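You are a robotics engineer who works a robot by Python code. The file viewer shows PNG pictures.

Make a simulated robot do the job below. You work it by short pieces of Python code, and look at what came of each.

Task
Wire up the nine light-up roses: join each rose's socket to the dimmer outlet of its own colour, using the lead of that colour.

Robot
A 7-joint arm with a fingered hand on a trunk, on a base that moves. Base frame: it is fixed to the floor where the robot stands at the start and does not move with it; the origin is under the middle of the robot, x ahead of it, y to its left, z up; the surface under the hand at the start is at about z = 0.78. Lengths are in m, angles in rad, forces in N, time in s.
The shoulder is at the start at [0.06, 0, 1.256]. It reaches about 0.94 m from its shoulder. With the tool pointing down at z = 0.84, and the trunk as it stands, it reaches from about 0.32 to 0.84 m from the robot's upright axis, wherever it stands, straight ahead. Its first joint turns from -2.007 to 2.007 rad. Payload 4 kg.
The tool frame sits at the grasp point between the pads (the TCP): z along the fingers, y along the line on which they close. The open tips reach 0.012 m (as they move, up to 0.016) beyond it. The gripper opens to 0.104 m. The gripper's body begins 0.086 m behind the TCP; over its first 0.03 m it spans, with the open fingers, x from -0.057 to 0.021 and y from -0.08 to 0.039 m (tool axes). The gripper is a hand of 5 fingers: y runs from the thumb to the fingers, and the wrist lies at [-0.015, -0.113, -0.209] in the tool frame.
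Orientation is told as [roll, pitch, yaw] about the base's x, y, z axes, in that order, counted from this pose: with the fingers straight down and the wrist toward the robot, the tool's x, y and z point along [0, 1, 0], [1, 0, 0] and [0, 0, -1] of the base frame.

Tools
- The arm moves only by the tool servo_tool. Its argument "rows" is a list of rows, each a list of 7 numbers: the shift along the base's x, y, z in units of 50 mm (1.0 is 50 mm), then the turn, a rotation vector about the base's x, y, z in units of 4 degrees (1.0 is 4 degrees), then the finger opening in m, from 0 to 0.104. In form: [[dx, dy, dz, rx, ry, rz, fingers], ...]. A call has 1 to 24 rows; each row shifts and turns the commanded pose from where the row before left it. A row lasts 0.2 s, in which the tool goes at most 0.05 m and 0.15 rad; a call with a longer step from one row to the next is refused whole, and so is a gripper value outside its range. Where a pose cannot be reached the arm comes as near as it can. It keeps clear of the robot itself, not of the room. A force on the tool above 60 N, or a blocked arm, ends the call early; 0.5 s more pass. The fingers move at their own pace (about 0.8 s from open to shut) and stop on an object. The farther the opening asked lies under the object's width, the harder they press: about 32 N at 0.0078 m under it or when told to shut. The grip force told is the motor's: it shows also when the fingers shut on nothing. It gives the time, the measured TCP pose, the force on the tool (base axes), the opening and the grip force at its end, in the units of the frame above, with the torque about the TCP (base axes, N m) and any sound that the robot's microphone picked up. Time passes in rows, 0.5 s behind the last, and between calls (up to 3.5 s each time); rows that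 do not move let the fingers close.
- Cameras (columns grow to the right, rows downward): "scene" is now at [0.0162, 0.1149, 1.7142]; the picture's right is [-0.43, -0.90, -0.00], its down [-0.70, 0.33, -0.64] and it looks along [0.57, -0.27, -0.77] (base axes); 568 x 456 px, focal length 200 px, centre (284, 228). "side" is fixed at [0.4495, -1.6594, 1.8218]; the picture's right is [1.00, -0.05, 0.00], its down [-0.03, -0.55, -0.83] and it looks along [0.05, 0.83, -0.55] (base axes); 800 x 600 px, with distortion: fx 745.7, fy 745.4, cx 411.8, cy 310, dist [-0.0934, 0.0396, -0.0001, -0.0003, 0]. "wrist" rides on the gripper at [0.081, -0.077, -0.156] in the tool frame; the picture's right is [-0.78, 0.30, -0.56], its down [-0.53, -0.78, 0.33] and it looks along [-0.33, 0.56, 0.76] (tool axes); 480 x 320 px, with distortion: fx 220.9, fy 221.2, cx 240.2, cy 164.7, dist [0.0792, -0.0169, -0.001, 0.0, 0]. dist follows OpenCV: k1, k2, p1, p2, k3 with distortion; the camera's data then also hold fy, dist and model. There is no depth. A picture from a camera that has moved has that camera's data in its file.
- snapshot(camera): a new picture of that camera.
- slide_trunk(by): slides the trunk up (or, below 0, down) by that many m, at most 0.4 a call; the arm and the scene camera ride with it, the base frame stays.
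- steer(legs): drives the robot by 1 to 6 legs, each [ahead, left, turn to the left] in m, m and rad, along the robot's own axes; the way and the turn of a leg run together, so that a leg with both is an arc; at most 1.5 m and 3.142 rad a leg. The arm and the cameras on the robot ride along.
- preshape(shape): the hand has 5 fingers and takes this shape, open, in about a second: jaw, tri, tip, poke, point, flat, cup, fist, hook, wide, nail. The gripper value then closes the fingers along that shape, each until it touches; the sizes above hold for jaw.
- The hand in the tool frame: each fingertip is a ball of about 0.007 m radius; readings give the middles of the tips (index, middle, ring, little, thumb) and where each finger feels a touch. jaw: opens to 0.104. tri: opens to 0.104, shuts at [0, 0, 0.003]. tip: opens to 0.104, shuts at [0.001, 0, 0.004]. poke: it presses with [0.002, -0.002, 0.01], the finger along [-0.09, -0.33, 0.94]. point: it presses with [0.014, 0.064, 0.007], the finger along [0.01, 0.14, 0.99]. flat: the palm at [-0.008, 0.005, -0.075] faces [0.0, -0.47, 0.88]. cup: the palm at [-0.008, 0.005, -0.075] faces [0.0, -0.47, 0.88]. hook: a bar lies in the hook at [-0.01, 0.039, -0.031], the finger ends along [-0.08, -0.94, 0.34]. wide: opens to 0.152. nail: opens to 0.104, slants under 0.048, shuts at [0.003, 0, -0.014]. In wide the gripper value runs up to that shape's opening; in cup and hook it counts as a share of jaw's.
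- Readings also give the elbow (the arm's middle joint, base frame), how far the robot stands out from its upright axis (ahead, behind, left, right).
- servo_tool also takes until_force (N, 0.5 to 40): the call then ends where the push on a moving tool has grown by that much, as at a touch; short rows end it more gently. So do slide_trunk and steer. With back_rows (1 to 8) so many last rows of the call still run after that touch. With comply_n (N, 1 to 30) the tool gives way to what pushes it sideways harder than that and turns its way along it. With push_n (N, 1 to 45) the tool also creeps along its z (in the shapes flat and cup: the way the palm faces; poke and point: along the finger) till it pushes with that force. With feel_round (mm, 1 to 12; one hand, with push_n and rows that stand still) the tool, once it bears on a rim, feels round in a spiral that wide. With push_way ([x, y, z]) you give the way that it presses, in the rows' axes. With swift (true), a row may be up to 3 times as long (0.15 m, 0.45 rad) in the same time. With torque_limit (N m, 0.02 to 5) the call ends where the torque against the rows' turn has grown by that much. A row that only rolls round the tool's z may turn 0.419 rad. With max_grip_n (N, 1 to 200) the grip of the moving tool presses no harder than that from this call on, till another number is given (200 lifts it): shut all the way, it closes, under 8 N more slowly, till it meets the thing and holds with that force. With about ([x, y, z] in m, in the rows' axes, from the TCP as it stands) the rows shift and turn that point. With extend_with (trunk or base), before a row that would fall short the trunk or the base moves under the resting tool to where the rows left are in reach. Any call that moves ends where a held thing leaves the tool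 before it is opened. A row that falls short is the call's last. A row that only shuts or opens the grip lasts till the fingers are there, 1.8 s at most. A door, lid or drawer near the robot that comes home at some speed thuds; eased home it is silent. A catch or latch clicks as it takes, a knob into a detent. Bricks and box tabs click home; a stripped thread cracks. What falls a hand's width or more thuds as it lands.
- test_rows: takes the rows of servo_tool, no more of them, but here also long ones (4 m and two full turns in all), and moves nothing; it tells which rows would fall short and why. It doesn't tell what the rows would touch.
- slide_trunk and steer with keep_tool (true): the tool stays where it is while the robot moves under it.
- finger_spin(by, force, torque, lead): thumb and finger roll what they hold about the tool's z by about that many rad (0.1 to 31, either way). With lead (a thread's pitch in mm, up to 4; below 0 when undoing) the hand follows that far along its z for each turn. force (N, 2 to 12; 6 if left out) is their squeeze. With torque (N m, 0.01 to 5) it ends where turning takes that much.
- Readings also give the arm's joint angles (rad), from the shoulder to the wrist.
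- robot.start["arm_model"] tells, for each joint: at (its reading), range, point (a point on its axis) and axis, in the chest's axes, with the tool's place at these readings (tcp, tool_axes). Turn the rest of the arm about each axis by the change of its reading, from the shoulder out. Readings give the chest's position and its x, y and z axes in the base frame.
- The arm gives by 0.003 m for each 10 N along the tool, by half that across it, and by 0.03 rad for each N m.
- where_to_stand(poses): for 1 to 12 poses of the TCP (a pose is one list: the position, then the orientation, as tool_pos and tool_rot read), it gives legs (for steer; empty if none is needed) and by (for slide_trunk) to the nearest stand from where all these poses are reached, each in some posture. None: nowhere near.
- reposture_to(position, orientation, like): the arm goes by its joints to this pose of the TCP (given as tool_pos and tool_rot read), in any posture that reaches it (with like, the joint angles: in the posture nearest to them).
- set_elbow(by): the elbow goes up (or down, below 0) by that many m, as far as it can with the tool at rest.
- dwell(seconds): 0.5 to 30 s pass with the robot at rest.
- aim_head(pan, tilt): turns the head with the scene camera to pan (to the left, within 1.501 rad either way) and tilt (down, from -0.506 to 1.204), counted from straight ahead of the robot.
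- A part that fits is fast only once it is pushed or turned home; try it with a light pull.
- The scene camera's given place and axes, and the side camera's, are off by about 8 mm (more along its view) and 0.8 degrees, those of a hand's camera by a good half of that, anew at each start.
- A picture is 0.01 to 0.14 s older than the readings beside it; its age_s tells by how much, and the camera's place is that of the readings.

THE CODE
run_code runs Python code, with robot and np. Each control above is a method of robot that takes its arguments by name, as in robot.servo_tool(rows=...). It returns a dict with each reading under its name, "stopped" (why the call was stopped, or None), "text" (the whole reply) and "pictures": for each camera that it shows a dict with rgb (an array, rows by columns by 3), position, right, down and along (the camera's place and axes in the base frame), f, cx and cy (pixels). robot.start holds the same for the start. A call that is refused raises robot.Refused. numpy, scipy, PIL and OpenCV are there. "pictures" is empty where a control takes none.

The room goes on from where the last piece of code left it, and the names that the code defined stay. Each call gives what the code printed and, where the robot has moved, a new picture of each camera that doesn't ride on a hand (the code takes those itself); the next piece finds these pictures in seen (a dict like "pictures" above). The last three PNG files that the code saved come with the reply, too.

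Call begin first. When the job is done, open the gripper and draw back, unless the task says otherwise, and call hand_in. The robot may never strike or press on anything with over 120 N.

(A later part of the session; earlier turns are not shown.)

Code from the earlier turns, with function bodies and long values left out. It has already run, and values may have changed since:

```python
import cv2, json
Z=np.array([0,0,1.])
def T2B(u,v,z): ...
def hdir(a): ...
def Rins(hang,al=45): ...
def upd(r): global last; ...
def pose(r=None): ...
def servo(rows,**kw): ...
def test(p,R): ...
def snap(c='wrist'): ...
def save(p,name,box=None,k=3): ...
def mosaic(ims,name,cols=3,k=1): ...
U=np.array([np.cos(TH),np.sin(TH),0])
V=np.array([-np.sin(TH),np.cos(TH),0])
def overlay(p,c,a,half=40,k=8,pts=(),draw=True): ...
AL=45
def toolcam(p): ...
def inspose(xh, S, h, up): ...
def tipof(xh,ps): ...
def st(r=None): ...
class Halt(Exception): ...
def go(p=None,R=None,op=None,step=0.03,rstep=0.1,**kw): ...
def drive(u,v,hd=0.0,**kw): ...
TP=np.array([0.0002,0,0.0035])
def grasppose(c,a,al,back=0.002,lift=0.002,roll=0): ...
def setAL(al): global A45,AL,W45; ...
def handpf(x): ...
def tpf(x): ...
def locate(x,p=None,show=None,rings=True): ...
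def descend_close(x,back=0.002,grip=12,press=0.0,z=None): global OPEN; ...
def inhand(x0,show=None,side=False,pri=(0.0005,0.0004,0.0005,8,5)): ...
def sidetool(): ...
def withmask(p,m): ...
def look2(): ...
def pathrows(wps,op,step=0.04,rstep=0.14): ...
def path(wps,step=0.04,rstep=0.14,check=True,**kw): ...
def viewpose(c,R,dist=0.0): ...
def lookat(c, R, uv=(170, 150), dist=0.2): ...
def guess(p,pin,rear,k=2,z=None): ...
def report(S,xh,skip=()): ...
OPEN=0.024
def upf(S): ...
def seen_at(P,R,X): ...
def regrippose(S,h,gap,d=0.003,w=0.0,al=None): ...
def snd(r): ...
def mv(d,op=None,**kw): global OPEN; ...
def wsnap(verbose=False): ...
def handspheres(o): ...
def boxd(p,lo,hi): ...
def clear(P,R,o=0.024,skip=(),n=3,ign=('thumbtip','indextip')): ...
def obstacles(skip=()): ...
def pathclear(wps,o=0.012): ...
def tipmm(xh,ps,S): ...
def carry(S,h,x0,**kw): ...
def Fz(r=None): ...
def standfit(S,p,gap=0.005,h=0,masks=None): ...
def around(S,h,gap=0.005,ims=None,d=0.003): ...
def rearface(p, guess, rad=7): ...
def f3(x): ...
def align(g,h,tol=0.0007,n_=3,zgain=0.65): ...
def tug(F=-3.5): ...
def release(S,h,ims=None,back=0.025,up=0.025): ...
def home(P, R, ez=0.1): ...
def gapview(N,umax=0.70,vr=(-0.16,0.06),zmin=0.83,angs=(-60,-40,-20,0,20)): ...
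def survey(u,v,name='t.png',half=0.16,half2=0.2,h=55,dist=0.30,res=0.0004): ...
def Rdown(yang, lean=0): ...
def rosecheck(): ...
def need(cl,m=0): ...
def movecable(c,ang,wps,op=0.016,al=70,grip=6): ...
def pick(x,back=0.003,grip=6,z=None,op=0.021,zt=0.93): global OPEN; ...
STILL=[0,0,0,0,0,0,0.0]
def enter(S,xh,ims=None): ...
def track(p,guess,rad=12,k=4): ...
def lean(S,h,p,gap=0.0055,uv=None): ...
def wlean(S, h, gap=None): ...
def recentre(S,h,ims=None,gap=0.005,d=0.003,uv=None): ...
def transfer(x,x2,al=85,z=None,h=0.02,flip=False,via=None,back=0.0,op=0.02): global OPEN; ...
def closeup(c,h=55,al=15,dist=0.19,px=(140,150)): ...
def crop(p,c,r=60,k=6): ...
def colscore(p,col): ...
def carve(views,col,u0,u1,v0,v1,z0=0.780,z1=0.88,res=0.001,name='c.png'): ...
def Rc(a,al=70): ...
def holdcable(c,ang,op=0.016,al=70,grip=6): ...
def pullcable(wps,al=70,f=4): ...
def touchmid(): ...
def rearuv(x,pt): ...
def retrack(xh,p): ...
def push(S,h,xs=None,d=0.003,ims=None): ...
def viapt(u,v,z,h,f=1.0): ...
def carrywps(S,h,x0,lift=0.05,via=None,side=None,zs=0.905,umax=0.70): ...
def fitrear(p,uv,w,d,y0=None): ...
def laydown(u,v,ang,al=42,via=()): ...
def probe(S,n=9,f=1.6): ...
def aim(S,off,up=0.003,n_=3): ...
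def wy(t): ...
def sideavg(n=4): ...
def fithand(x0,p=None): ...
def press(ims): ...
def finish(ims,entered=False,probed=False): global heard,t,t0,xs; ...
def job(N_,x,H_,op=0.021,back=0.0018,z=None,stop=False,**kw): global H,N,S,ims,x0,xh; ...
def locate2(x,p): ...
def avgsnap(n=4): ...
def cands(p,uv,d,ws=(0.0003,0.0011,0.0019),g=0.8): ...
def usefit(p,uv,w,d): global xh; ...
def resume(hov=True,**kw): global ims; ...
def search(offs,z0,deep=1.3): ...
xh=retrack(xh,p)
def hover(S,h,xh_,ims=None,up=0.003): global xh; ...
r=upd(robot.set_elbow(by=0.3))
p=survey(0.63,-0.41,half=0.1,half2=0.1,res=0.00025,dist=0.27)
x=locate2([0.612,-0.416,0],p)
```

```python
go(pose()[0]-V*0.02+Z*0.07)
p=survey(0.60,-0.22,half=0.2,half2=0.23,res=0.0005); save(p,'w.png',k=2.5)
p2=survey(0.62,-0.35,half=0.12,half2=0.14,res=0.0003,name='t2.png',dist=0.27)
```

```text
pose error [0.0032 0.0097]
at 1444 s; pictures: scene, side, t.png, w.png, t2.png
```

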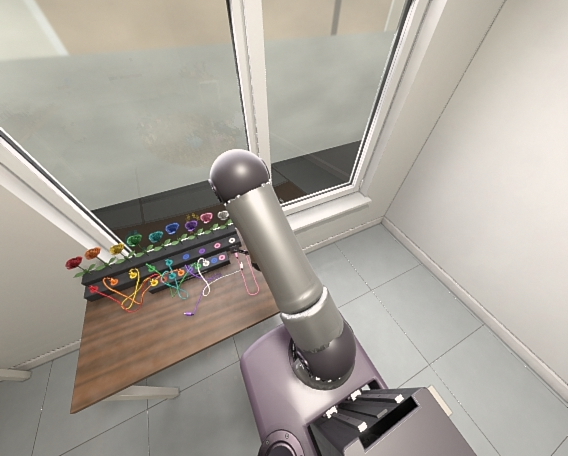

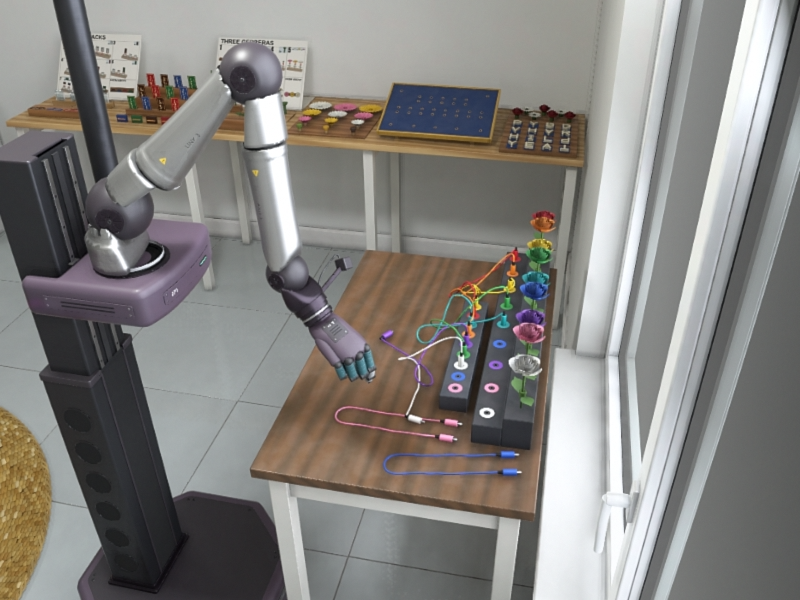

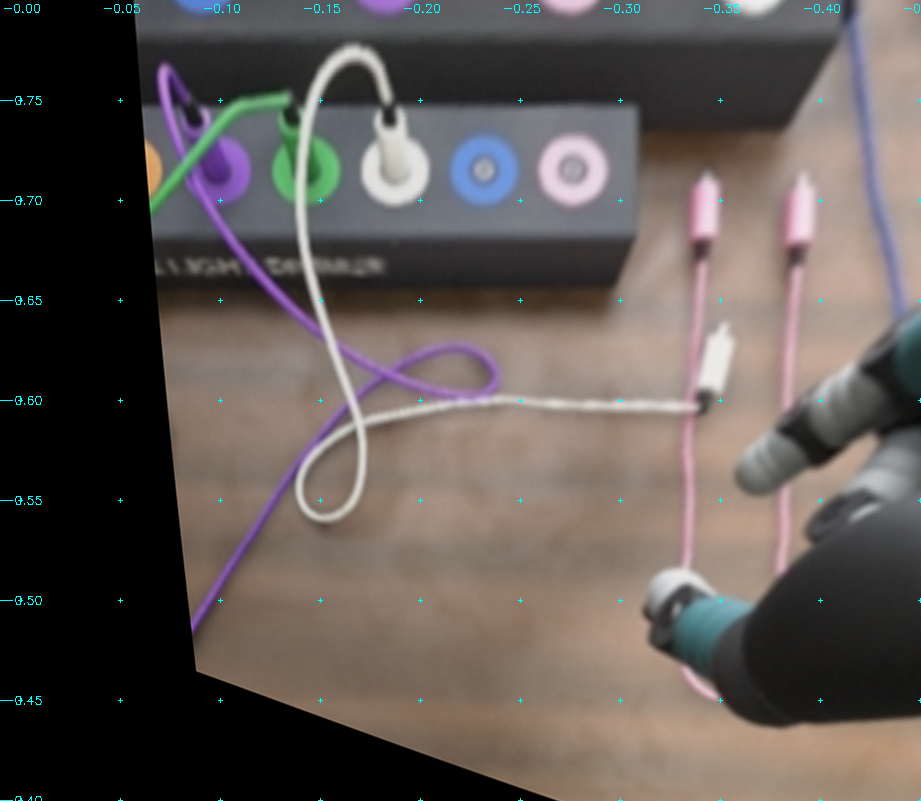

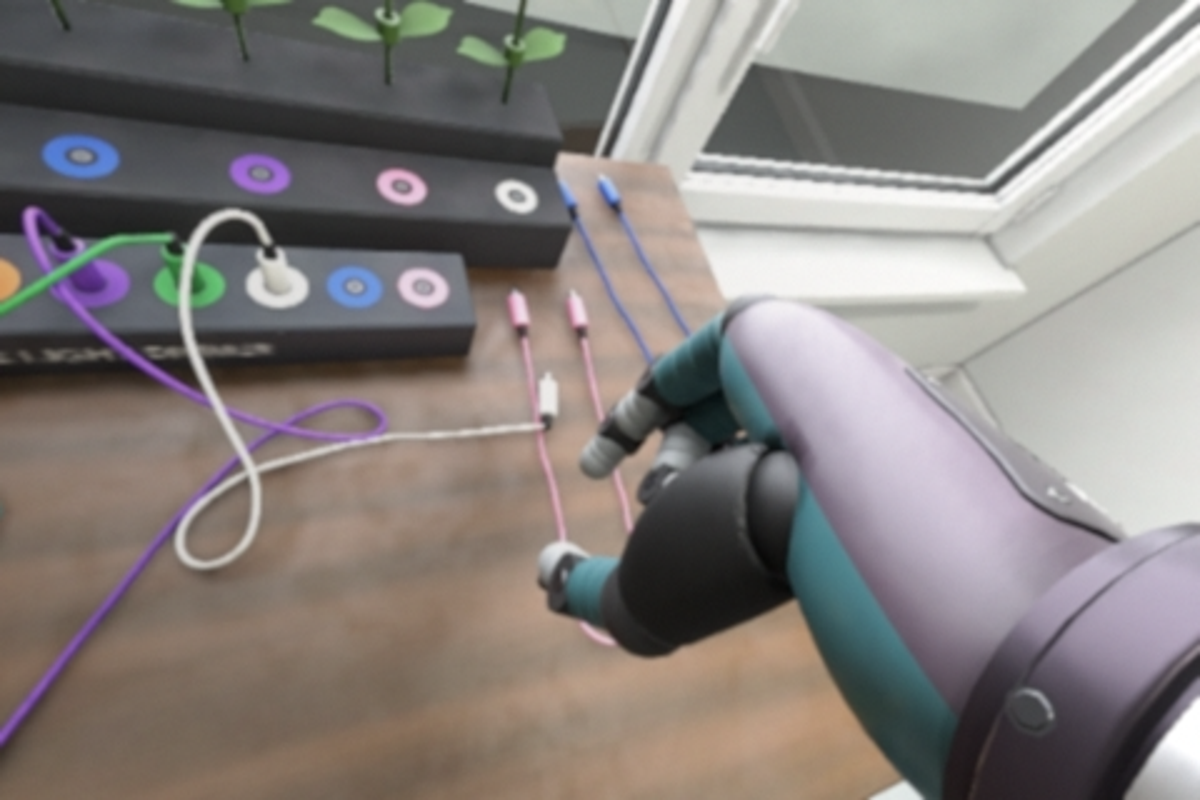

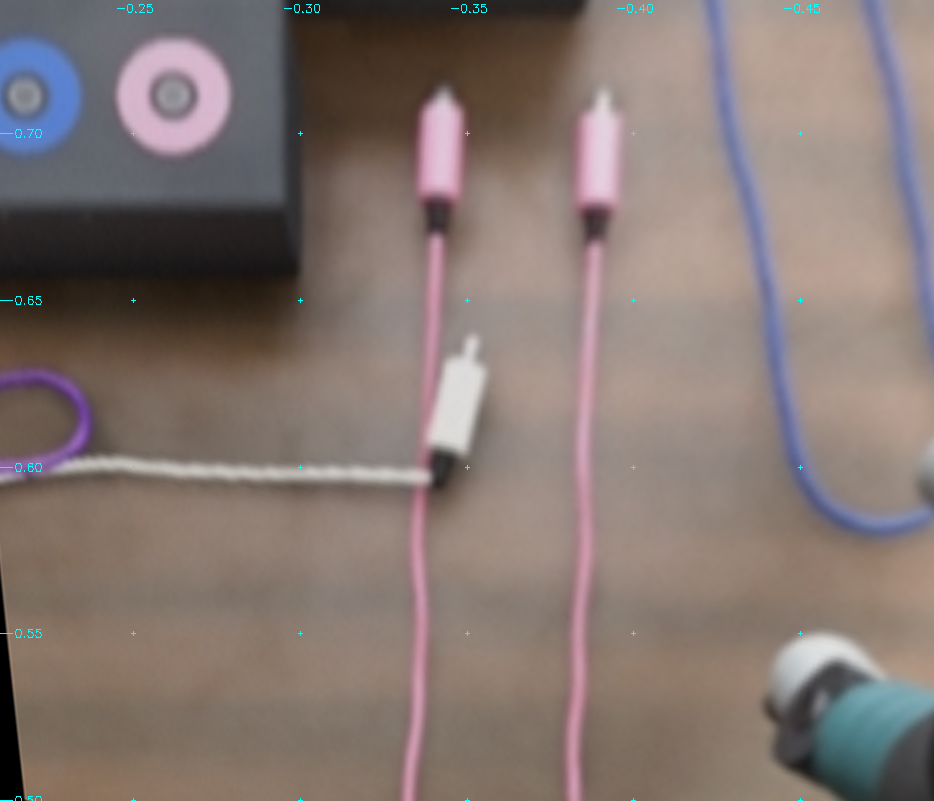

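```python
def shove(x,wps,hi=0.003,al=38,back=0.001,op=0.021,flip=False):
    # pinch a lying plug and move it just above the table; wps=[(u,v,ang,lift),...]
    global OPEN
    s=-1 if flip else 1
    def gp(x_,l=0.0):
        c,a=tpf(x_[:3]); P,R=grasppose(c-a*back,a*s,al,back=0.0,lift=0.001); return P+Z*l,R
    P,R=gp(x); need(clear(P,R,op),1)
    OPEN=op; w=[(np.r_[pose()[0][:2],max(0.93,pose()[0][2])],None),(np.r_[P[:2],0.93],R),(P+Z*0.02,R,0.03)]; need(pathclear(w[1:],op),3); path(w,step=0.045)
    p,vp,n=wsnap(); off=(vp[0]+vp[1]@TP)-(pose()[0]+pose()[1]@TP); P=P-off*0.5*[1,1,0]
    go(P+Z*0.006,R,step=0.015,until_force=3)
    d=(P-pose()[0])*0.7; d[2]=0
    r=servo([list(np.r_[d/0.05,0,0,0,OPEN])]+[[0,0,-0.02,0,0,0,OPEN]]*12,until_force=2.0,max_grip_n=6); st()
    dz=pose()[0][2]-P[2]
    if abs(dz)>0.0035: raise Halt('touch at %.4f, expected %.4f'%(pose()[0][2],P[2]))
    w=[gp(q,q[3]+hi+dz)+(0.02,) for q in wps]; need(pathclear(w),1)
    t=robot.test_rows(rows=pathrows([w_[:2] for w_ in w],OPEN,0.09,0.25))['text']
    if not t.startswith('every row'): raise Halt(t.split('\n')[0])
    if hi: mv(Z*hi)
    OPEN=0.0; r=servo([STILL],max_grip_n=6); st()
    try: path(w,check=False); st()
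    finally:
        mv([0,0,0],op=0.022); go(np.r_[pose()[0][:2],0.95],step=0.03)
XW=locate2([0.617,-0.347,-13],p2); XK1=locate2([0.693,-0.342,-2],p2); XK2=locate2([0.691,-0.390,-2],p2)
for nm,xx in (('K1',XK1),('K2',XK2),('B2',np.array([0.825,-0.460,9])),('B1',np.array([0.816,-0.414,9]))):
    print(nm,clear(*grasppose(*tpf(xx),AL,back=0.002,lift=0.001),0.02))
shove(XW,[(0.617,-0.35,-13,0.012),(0.55,-0.30,-45,0.014),(0.475,-0.265,-75,0.008),(0.47,-0.26,-75,0.0)])
p=survey(0.58,-0.22,half=0.2,half2=0.23,res=0.0005)
```

```text
located [  0.6179  -0.3465 -14.636 ] [  0.6162  -0.3464 -12.8318] -> [  0.6173  -0.3465 -14.0046]
located [ 0.693  -0.3417 -2.8623] [ 0.6918 -0.3419 -2.955 ] -> [ 0.6926 -0.3418 -2.8948]
located [ 0.6899 -0.3909 -1.7062] [ 0.6891 -0.3891 -2.9888] -> [ 0.6896 -0.3903 -2.1551]
K1 [(-10, 'indexPIP', 'dimmer'), (-2, 'mid', 'dimmer'), (4, 'indexDIP', 'dimmer')]
K2 [(8, 'indexDIP', 'table'), (12, 'thumbIP', 'table'), (17, 'indexPIP', 'table')]
B2 [(8, 'indexDIP', 'table'), (12, 'thumbIP', 'table'), (17, 'indexPIP', 'table')]
B1 [(-19, 'indexPIP', 'rosefront'), (-13, 'mid', 'rosefront'), (-9, 'indexDIP', 'rosefront')]
clearance (9, 'indexDIP', 'table')
clearance (29, 'indexDIP', 'table')
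STOPPED: stopped in row 12: the force on the tool changed by as much as was asked; the commanded pose now lies on the row's line, as far along as the tool got
t 1452.7 uvz [ 0.6147 -0.3463  0.7903] F [-0.7  0.3  1.3] op 0.0217 grip 0.2 tips [[0.0, 0.017, 0.0042], [-0.0001, -0.0191, 0.0031]] touch [[0.0037, 0.0186, 0.012], None, None, None, [0.0037, -0.0228, 0.0115]] 
clearance (10, 'indexDIP', 'table')
t 1455.0 uvz [ 0.6127 -0.3471  0.7943] F [-0.1  0.2  0.8] op 0.0013 grip 6.1 tips [[0.0008, 0.0097, 0.0043], [-0.0011, -0.0103, 0.0028]] touch [[0.0014, 0.007, 0.0061], None, None, None, [0.0022, -0.005, 0.005]] 
STOPPED: stopped in row 4: the held thing left the tool; the commanded pose is now the measured one
Traceback (most recent call last):
  File "code151", line 26, in <module>
    shove(XW,[(0.617,-0.35,-13,0.012),(0.55,-0.30,-45,0.014),(0.475,-0.265,-75,0.008),(0.47,-0.26,-75,0.0)])
    ~~~~~^^^^^^^^^^^^^^^^^^^^^^^^^^^^^^^^^^^^^^^^^^^^^^^^^^^^^^^^^^^^^^^^^^^^^^^^^^^^^^^^^^^^^^^^^^^^^^^^^^^
  File "code151", line 20, in shove
    try: path(w,check=False); st()
         ~~~~^^^^^^^^^^^^^^^
  File "code41", line 15, in path
    if r['stopped'] and 'until_force' not in kw: raise Halt(r['stopped'])
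                                                 ^^^^^^^^^^^^^^^^^^^^^^^^
Halt: stopped in row 4: the held thing left the tool; the commanded pose is now the measured one
at 1459 s; pictures: scene, side
```

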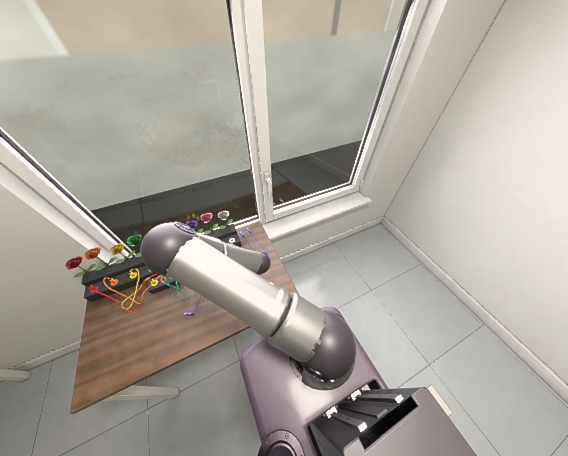

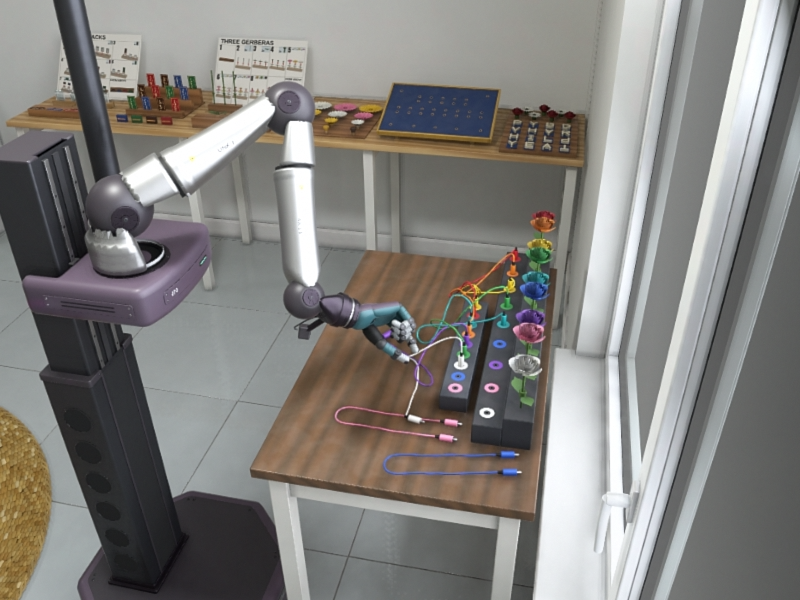

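```python
p2=survey(0.62,-0.35,half=0.08,half2=0.08,res=0.0002,name='t2.png',dist=0.27)
XW=locate2(XW,p2)
shove(XW,[(XW[0],XW[1]-0.008,-8,0.0),(0.615,-0.3625,-2,0.0)],hi=0.0015)
p2=survey(0.62,-0.35,half=0.08,half2=0.08,res=0.0002,name='t3.png',dist=0.27)
```

```text
located [  0.6175  -0.3471 -14.6453] [  0.6157  -0.347  -12.0345] -> [  0.6169  -0.3471 -13.7315]
clearance (9, 'indexDIP', 'table')
clearance (29, 'indexDIP', 'table')
STOPPED: stopped in row 11: the force on the tool changed by as much as was asked; the commanded pose now lies on the row's line, as far along as the tool got
t 1471.5 uvz [ 0.6147 -0.3454  0.7903] F [0.5 0.8 0.5] op 0.0187 grip 0.1 tips [[0.0002, 0.0172, 0.0042], [-0.0003, -0.0184, 0.0034]] touch [None, None, None, None, [0.0034, -0.0228, 0.0123]] 
clearance (9, 'indexDIP', 'table')
t 1473.7 uvz [ 0.6145 -0.3455  0.7917] F [-0.2 -0.1  0.7] op 0.0 grip 5.7 tips [[0.001, 0.0082, 0.005], [-0.0012, -0.0125, 0.004]] touch [[0.0018, 0.0046, 0.0062], None, None, None, [0.0014, -0.0067, 0.0054]] 
t 1474.7 uvz [ 0.6101 -0.3618  0.7929] F [-0.   0.4  0.4] op 0.0 grip 5.7 tips [[0.0009, 0.0096, 0.0058], [-0.001, -0.0112, 0.0046]] touch [[0.0012, 0.0049, 0.0063], None, None, None, [0.0015, -0.006, 0.0058]]
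at 1481 s; pictures: scene, side, t2.png, t3.png
```

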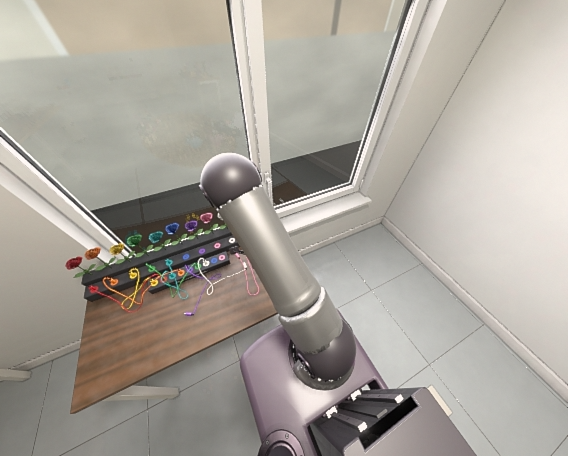

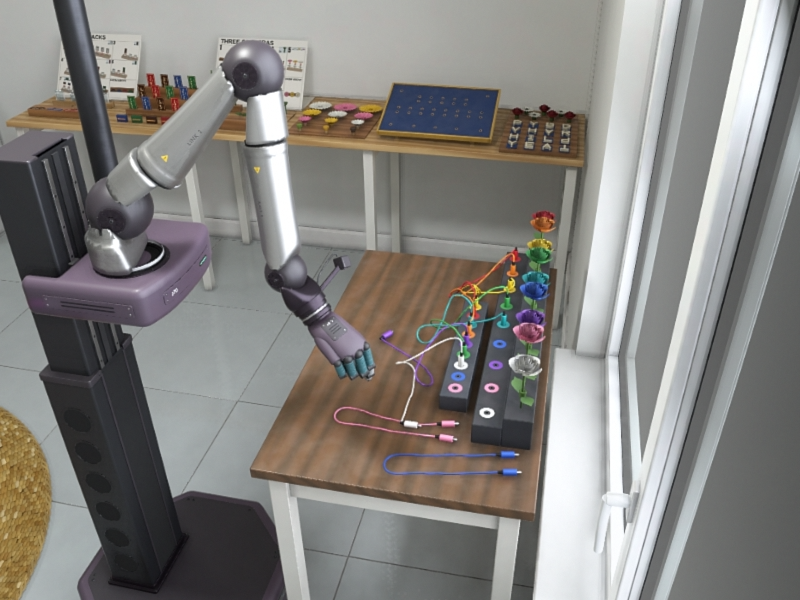

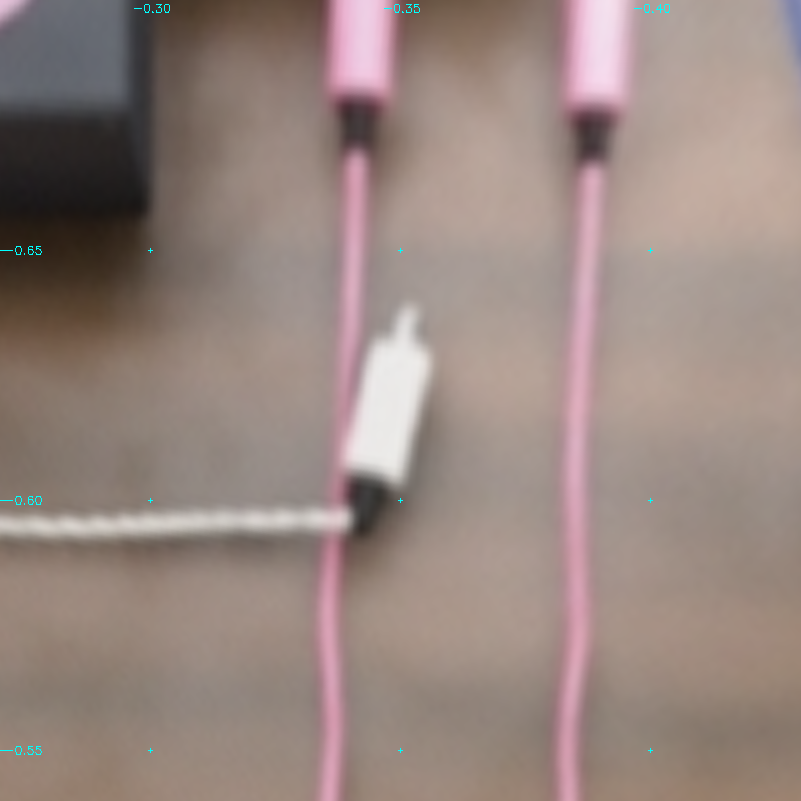

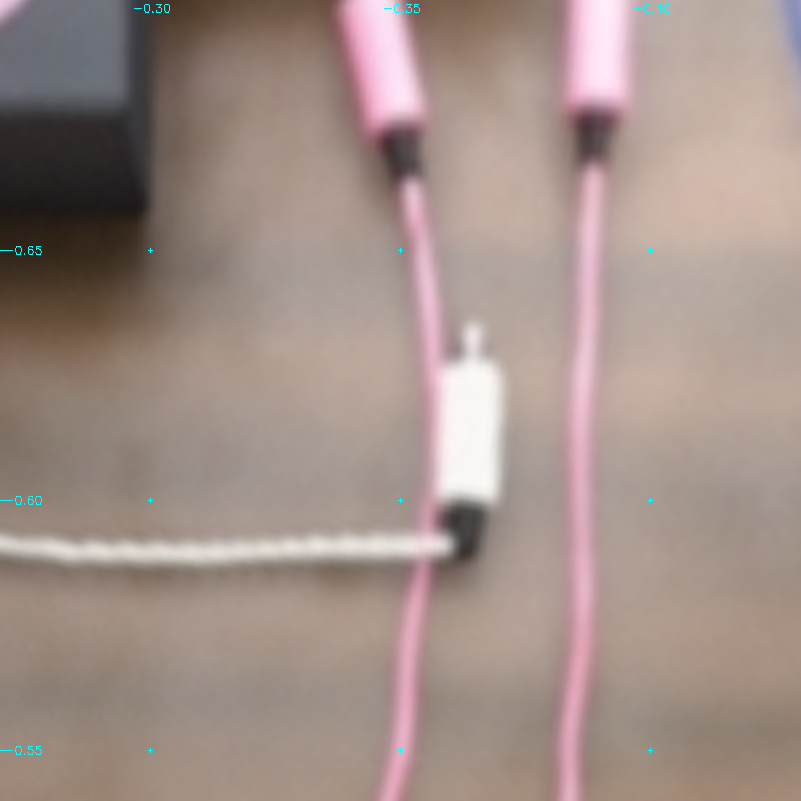

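```python
def sweep(pts,ang,al=65,lift=0.0008,f=4):
    # shut fingertips just above the table along pts=[(u,v),...]
    global OPEN
    R=Rc(ang,al); Ps=[T2B(q[0],q[1],0.789)-R@TP for q in pts]
    for P in Ps: need(clear(P,R,0.004),2)
    go(np.r_[pose()[0][:2],max(0.93,pose()[0][2])]); go(np.r_[Ps[0][:2],0.93],R,op=0.002,rstep=0.14,step=0.045); go(Ps[0]+Z*0.012,R)
    r=servo([[0,0,-0.03,0,0,0,OPEN]]*11,until_force=2.0,max_grip_n=4); st(); z=pose()[0][2]
    if not r['stopped'] or abs(z-Ps[0][2])>0.004: raise Halt('touch at %.4f, expected %.4f'%(z,Ps[0][2]))
    mv(Z*lift)
    for P in Ps[1:]:
        r=go(np.r_[P[:2],z+lift],R,step=0.01,until_force=f); st()
    go(np.r_[pose()[0][:2],0.93],step=0.03,op=0.02)
sweep([(0.571,-0.368),(0.571,-0.392),(0.571,-0.322)],-85)
p2=survey(0.62,-0.35,half=0.1,half2=0.1,res=0.00025,name='t3.png',dist=0.27)
```

```text
clearance (13, 'indexDIP', 'table')
clearance (13, 'indexDIP', 'table')
clearance (13, 'indexDIP', 'table')
STOPPED: stopped in row 10: the force on the tool changed by as much as was asked; the commanded pose now lies on the row's line, as far along as the tool got
t 1488.0 uvz [ 0.5715 -0.3664  0.7926] F [-0.6  0.5  0.9] op 0.0 grip 3.4 tips [[0.0023, 0.0031, 0.0038], [-0.0012, -0.0078, 0.0043]] touch None 
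t 1490.3 uvz [ 0.5703 -0.3913  0.7944] F [ 0.3  0.1 -0.1] op 0.0 grip 4.0 tips [[0.0023, 0.0031, 0.0038], [-0.0012, -0.0078, 0.0043]] touch None 
t 1493.8 uvz [ 0.57   -0.3204  0.793 ] F [-0.2  0.4 -0.7] op 0.0 grip 4.2 tips [[0.0021, 0.0039, 0.0043], [-0.0008, -0.0066, 0.0037]] touch None
at 1498 s; pictures: scene, side, t3.png
```

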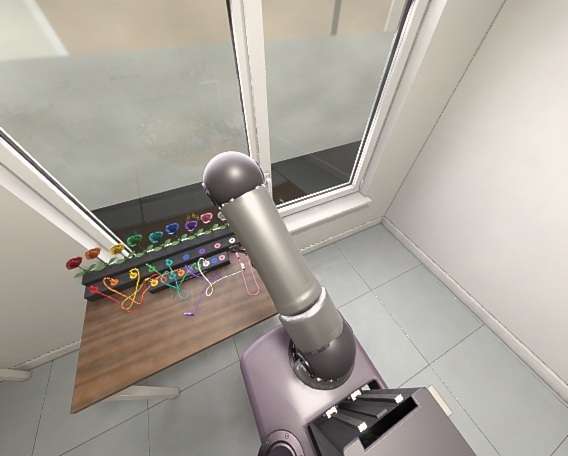

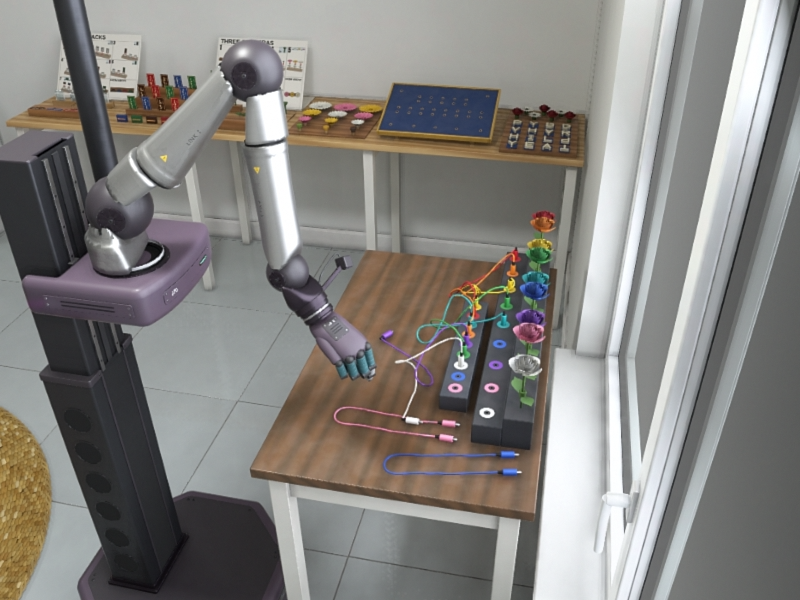

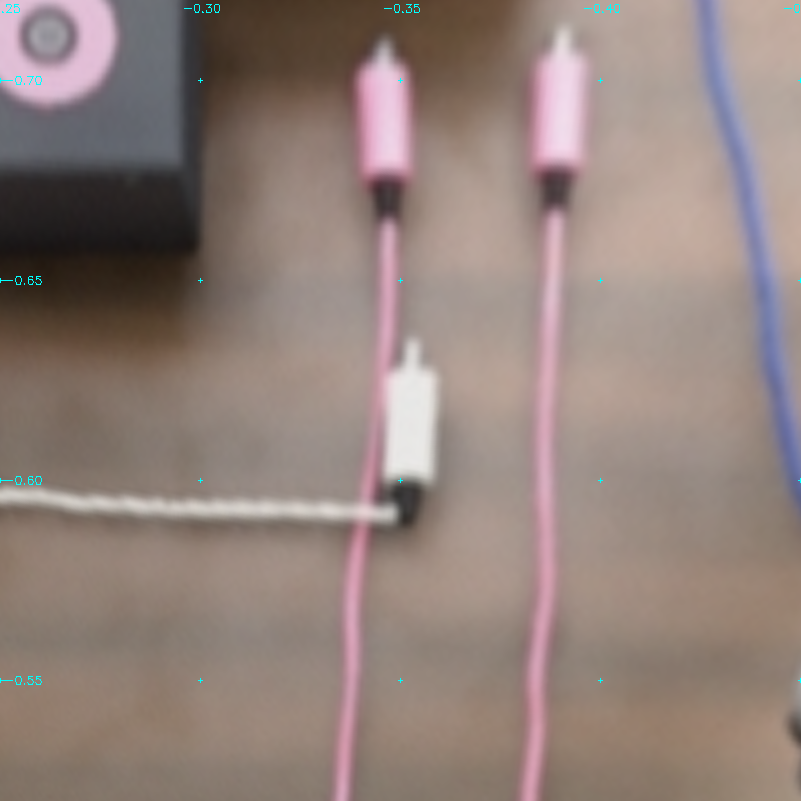

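```python
XW=locate2([0.613,-0.353,0],p2)
x0=pick(XW,back=0.001,op=0.022)
go(pose()[0]+Z*0.022,step=0.008); st()
p=snap(); s=snap('side')
mosaic([cv2.resize(p['rgb'],None,fx=1.6,fy=1.6),cv2.resize(s['rgb'][360:488,330:522],None,fx=4,fy=4,interpolation=cv2.INTER_CUBIC)],'m.png',2)
```

```text
located [ 0.6128 -0.3524 -1.2663] [ 0.6113 -0.3524 -1.6967] -> [ 0.6123 -0.3524 -1.4169]
clearance (8, 'indexDIP', 'table')
clearance (28, 'indexDIP', 'table')
STOPPED: stopped in row 12: the force on the tool changed by as much as was asked; the commanded pose now lies on the row's line, as far along as the tool got
t 1507.4 uvz [ 0.6061 -0.3524  0.7908] F [ 0.6  0.2 -0.1] op 0.021 grip 0.1 tips [[0.0001, 0.0177, 0.0041], [0.0006, -0.0191, 0.0033]] touch None 
t 1508.5 uvz [ 0.608  -0.3526  0.7904] F [-0.1  0.2  0.4] op 0.0055 grip 4.8 tips [[0.0009, 0.0124, 0.0048], [-0.0005, -0.0112, 0.0028]] touch [[0.0018, 0.0079, 0.0062], None, None, None, [0.0011, -0.0051, 0.0041]] 
at the pick w,y,d [0.001  0.0003 0.0015]
t 1509.7 uvz [ 0.6077 -0.3521  0.8107] F [0.7 0.1 0.5] op 0.005 grip 5.9 tips [[0.0014, 0.0112, 0.0049], [-0.0005, -0.0112, 0.0028]] touch [[0.0022, 0.0069, 0.0045], None, None, None, [0.0003, -0.0059, 0.0038]]
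at 1510 s; pictures: scene, side, m.png
```

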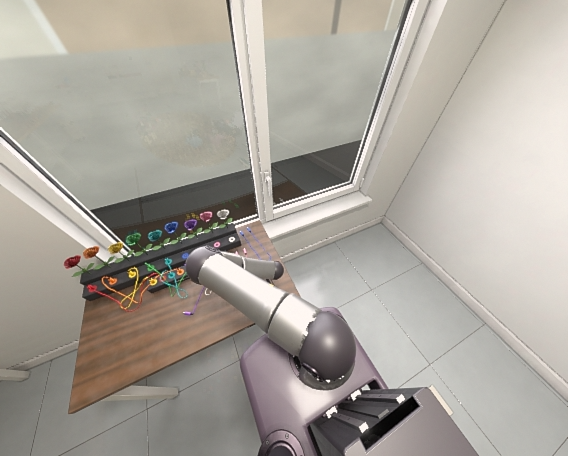

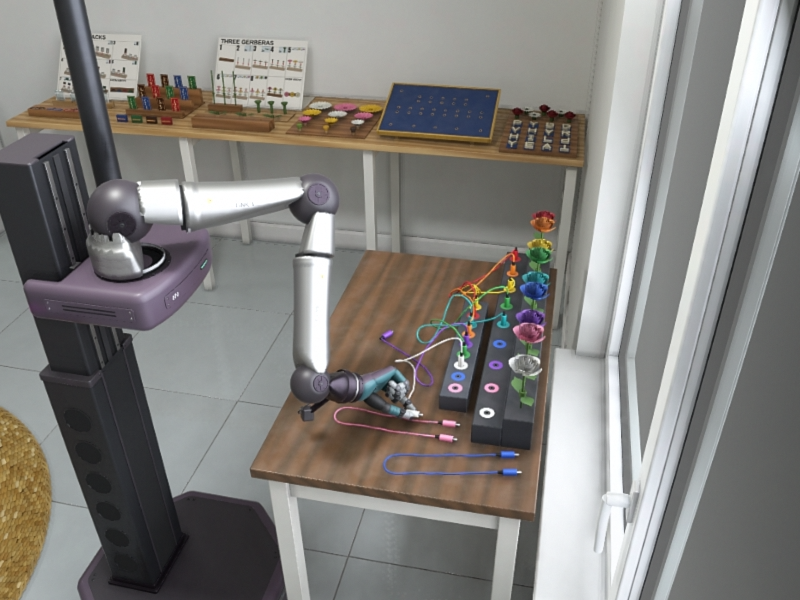

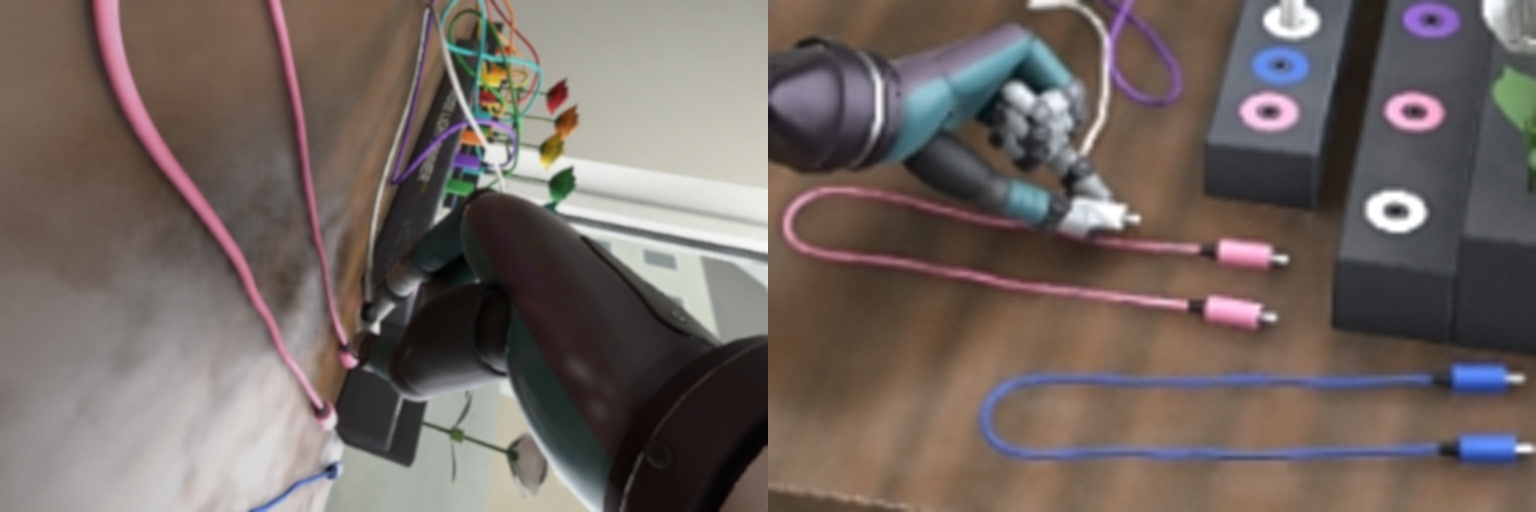

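```python
def setdown(wps):
    # wps=[(u,v,ang,lift)...] with the plug held level; ends on the table
    w=[]
    for q in wps:
        P,R=grasppose(*tpf(q[:3]),AL,back=0.001,lift=0.001); w.append((P+Z*q[3],R,0.03))
    need(pathclear(w),1); path(w); st()
    go(w[-1][0]-Z*(wps[-1][3]-0.001),step=0.003,until_force=1.5); st()
    mv([0,0,0],op=0.022); go(np.r_[pose()[0][:2],0.95],step=0.03)
setdown([(0.55,-0.31,-35,0.03),(0.46,-0.25,-70,0.025),(0.455,-0.245,-70,0.008)])
p=survey(0.58,-0.20,half=0.2,half2=0.23,res=0.0005)
```

```text
clearance (16, 'indexDIP', 'table')
t 1512.5 uvz [ 0.4526 -0.2424  0.7982] F [ 1.  -0.2 -0.3] op 0.0049 grip 6.1 tips [[0.0014, 0.0112, 0.0049], [-0.0005, -0.0112, 0.0028]] touch [[0.0027, 0.0079, 0.0043], None, None, None, [0.0008, -0.0052, 0.0038]] 
t 1513.5 uvz [ 0.4535 -0.2413  0.7928] F [ 0.1 -0.6  0. ] op 0.005 grip 5.3 tips [[0.0014, 0.0112, 0.0049], [-0.0005, -0.0112, 0.0028]] touch [[0.0023, 0.0073, 0.0047], None, None, None, [0.0005, -0.0046, 0.0043]]
at 1520 s; pictures: scene, side, t.png
```

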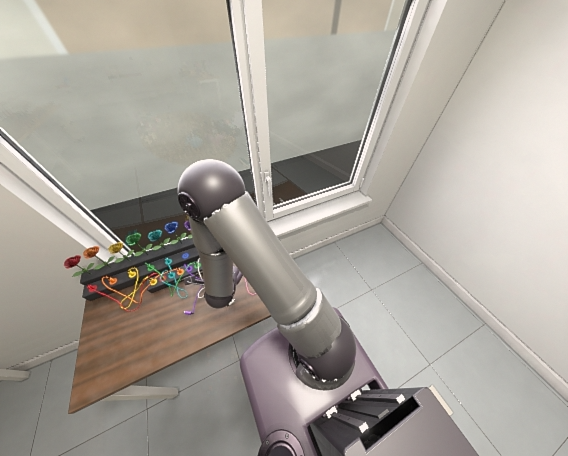

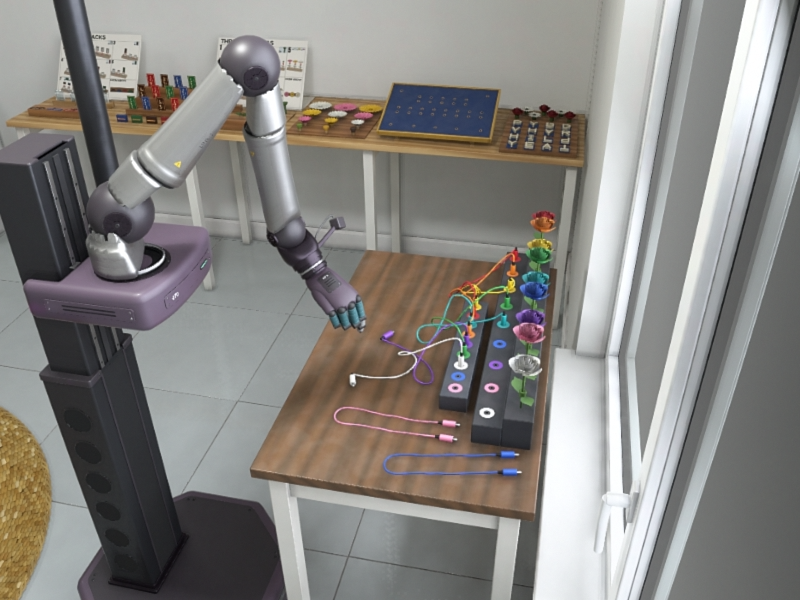

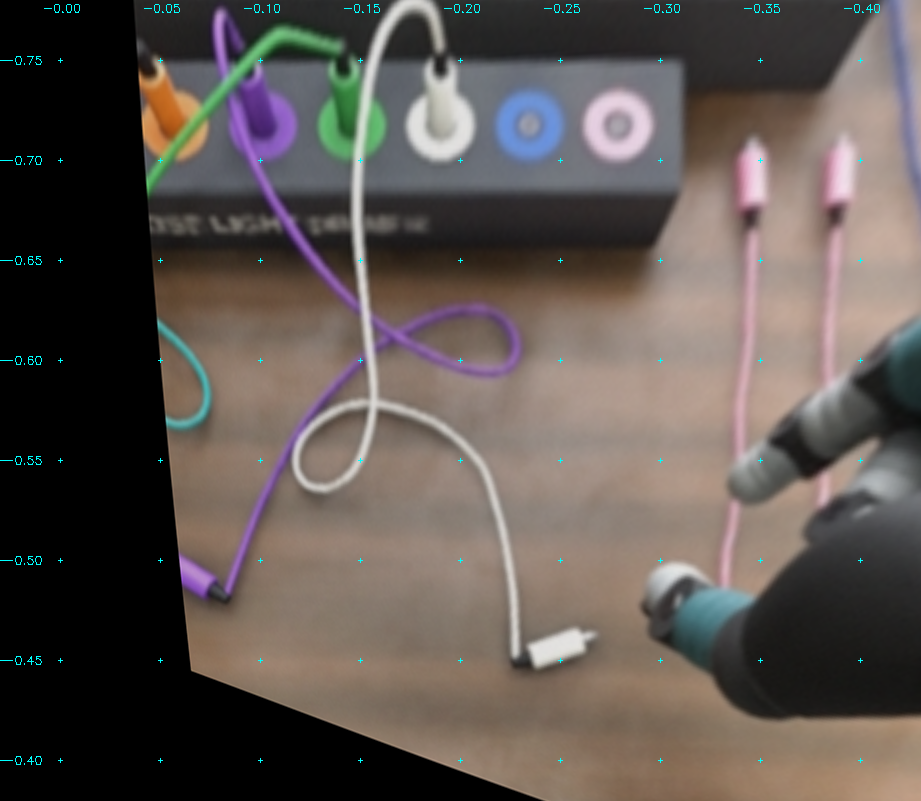

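```python
def hookdrag(pts,ang=0,al=65,op=0.014):
    global OPEN
    R=Rc(ang,al); Ps=[T2B(q[0],q[1],0.789)-R@TP for q in pts]
    for P in Ps: need(clear(P,R,op),2)
    go(np.r_[pose()[0][:2],max(0.93,pose()[0][2])]); go(np.r_[Ps[0][:2],0.93],R,op=op,rstep=0.14,step=0.045); go(Ps[0]+Z*0.012,R)
    r=servo([[0,0,-0.03,0,0,0,OPEN]]*11,until_force=2.0); st(); z=pose()[0][2]
    if not r['stopped'] or abs(z-Ps[0][2])>0.0045: raise Halt('touch at %.4f, expected %.4f'%(z,Ps[0][2]))
    for Pa,Pb in zip(Ps[:-1],Ps[1:]):
        n=int(np.ceil(np.linalg.norm(Pb-Pa)/0.008)); d=(Pb-Pa)/n
        t=test(np.r_[Pb[:2],z],R)
        if not t.startswith('every row'): raise Halt(t.split('\n')[0])
        r=servo([list(np.r_[d/0.05,0,0,0,OPEN])]*n,push_n=1.2,push_way=[0,0,-1]); st()
    im=snap()['rgb']
    go(pose()[0]+(Ps[-2]-Ps[-1])/np.linalg.norm(Ps[-2]-Ps[-1])*0.008+Z*0.004); go(np.r_[pose()[0][:2],0.94],step=0.03,op=0.021); return im
p=survey(0.66,-0.47,half=0.1,half2=0.1,res=0.00025,dist=0.27,name='t0.png')
im=hookdrag([(0.612,-0.474),(0.595,-0.475),(0.46,-0.478)])
p=survey(0.64,-0.44,half=0.21,half2=0.15,res=0.0005)
```

```text
pose error [0.0034 0.0026]
clearance (13, 'indexDIP', 'table')
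clearance (13, 'indexDIP', 'table')
clearance (13, 'indexDIP', 'table')
STOPPED: stopped in row 10: the force on the tool changed by as much as was asked; the commanded pose now lies on the row's line, as far along as the tool got
t 1531.2 uvz [ 0.6099 -0.4718  0.7935] F [ 0.2 -1.3  0.5] op 0.0127 grip 0.1 tips [[0.0008, 0.0141, 0.0044], [0.0001, -0.0146, 0.0029]] touch None 
t 1532.3 uvz [ 0.5935 -0.474   0.7927] F [0.8 0.2 1.9] op 0.0127 grip 0.0 tips [[0.0008, 0.0141, 0.0044], [0.0001, -0.0146, 0.0029]] touch [[0.0025, 0.0159, 0.0127], None, None, None, [0.0032, -0.0175, 0.0118]] 
t 1536.4 uvz [ 0.4596 -0.4769  0.7935] F [-0.6 -0.6  0.3] op 0.0143 grip 0.0 tips [[0.0009, 0.0118, 0.0027], [0.0002, -0.0108, 0.0023]] touch None
at 1544 s; pictures: scene, side, t0.png, t.png
```

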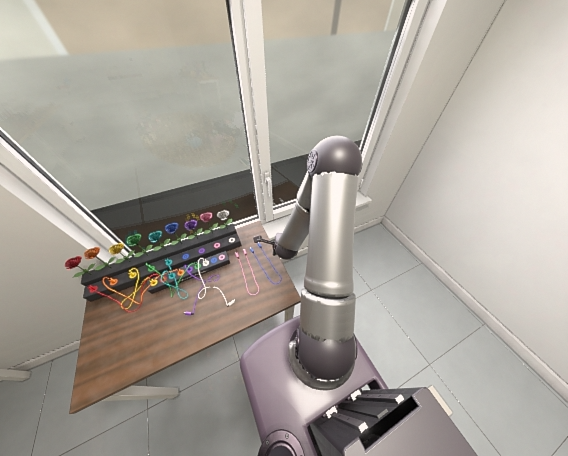

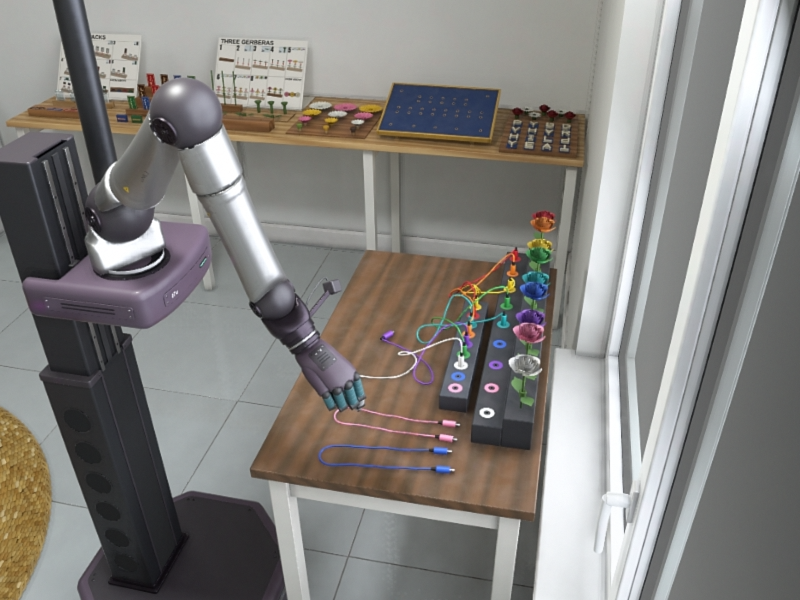

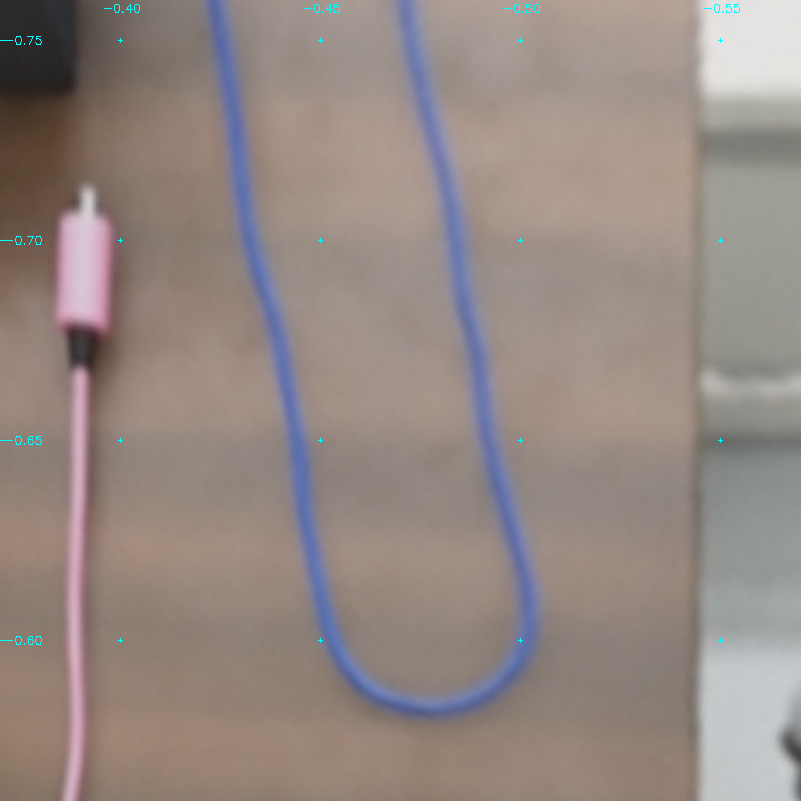

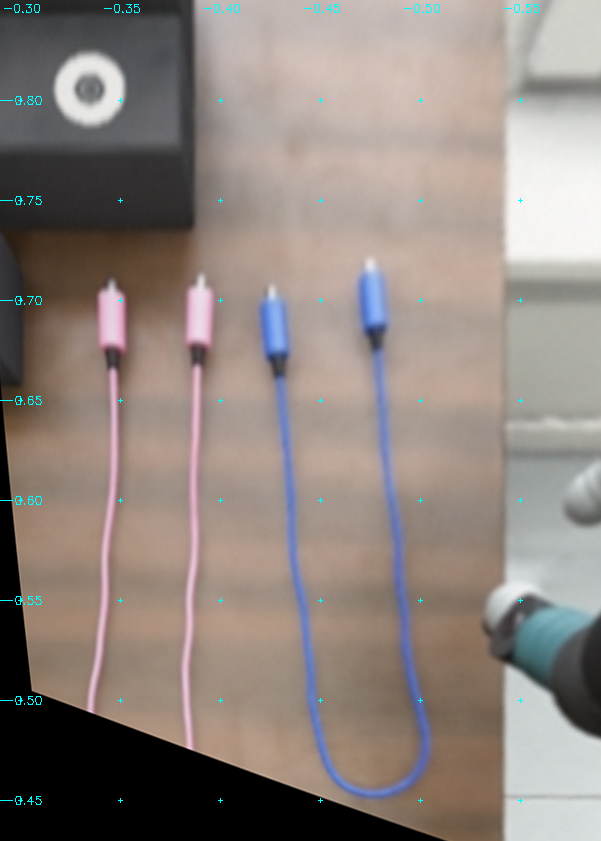

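```python
drive(-0.03,-0.43)
im=hookdrag([(0.484,-0.359),(0.468,-0.359),(0.398,-0.359)])
drive(0.06,-0.43)
p=survey(0.66,-0.41,half=0.14,half2=0.14,res=0.00035,dist=0.27)
```

```text
base (array([-0.0316, -0.4355]), np.float64(0.00565878646254403)) None
clearance (13, 'indexDIP', 'table')
clearance (13, 'indexDIP', 'table')
clearance (13, 'indexDIP', 'table')
STOPPED: stopped in row 10: the force on the tool changed by as much as was asked; the commanded pose now lies on the row's line, as far along as the tool got
t 1553.5 uvz [ 0.4819 -0.3579  0.7922] F [0.2 0.1 1.2] op 0.0146 grip 0.2 tips [[-0.0003, 0.0141, 0.0047], [0.0, -0.0154, 0.0034]] touch None 
t 1554.6 uvz [ 0.4677 -0.3586  0.7931] F [ 1.  -0.9  2.1] op 0.0146 grip 0.1 tips [[-0.0003, 0.0141, 0.0047], [0.0, -0.0154, 0.0034]] touch [[0.0026, 0.0156, 0.0122], None, None, None, [0.0027, -0.018, 0.0125]] 
t 1557.0 uvz [ 0.3963 -0.3585  0.793 ] F [1.6 0.1 2.4] op 0.0133 grip 0.0 tips [[0.0011, 0.0132, 0.004], [-0.0011, -0.0137, 0.0021]] touch None 
base (array([ 0.0606, -0.4295]), np.float64(0.003658786462544028)) None
at 1566 s; pictures: scene, side, t.png
```

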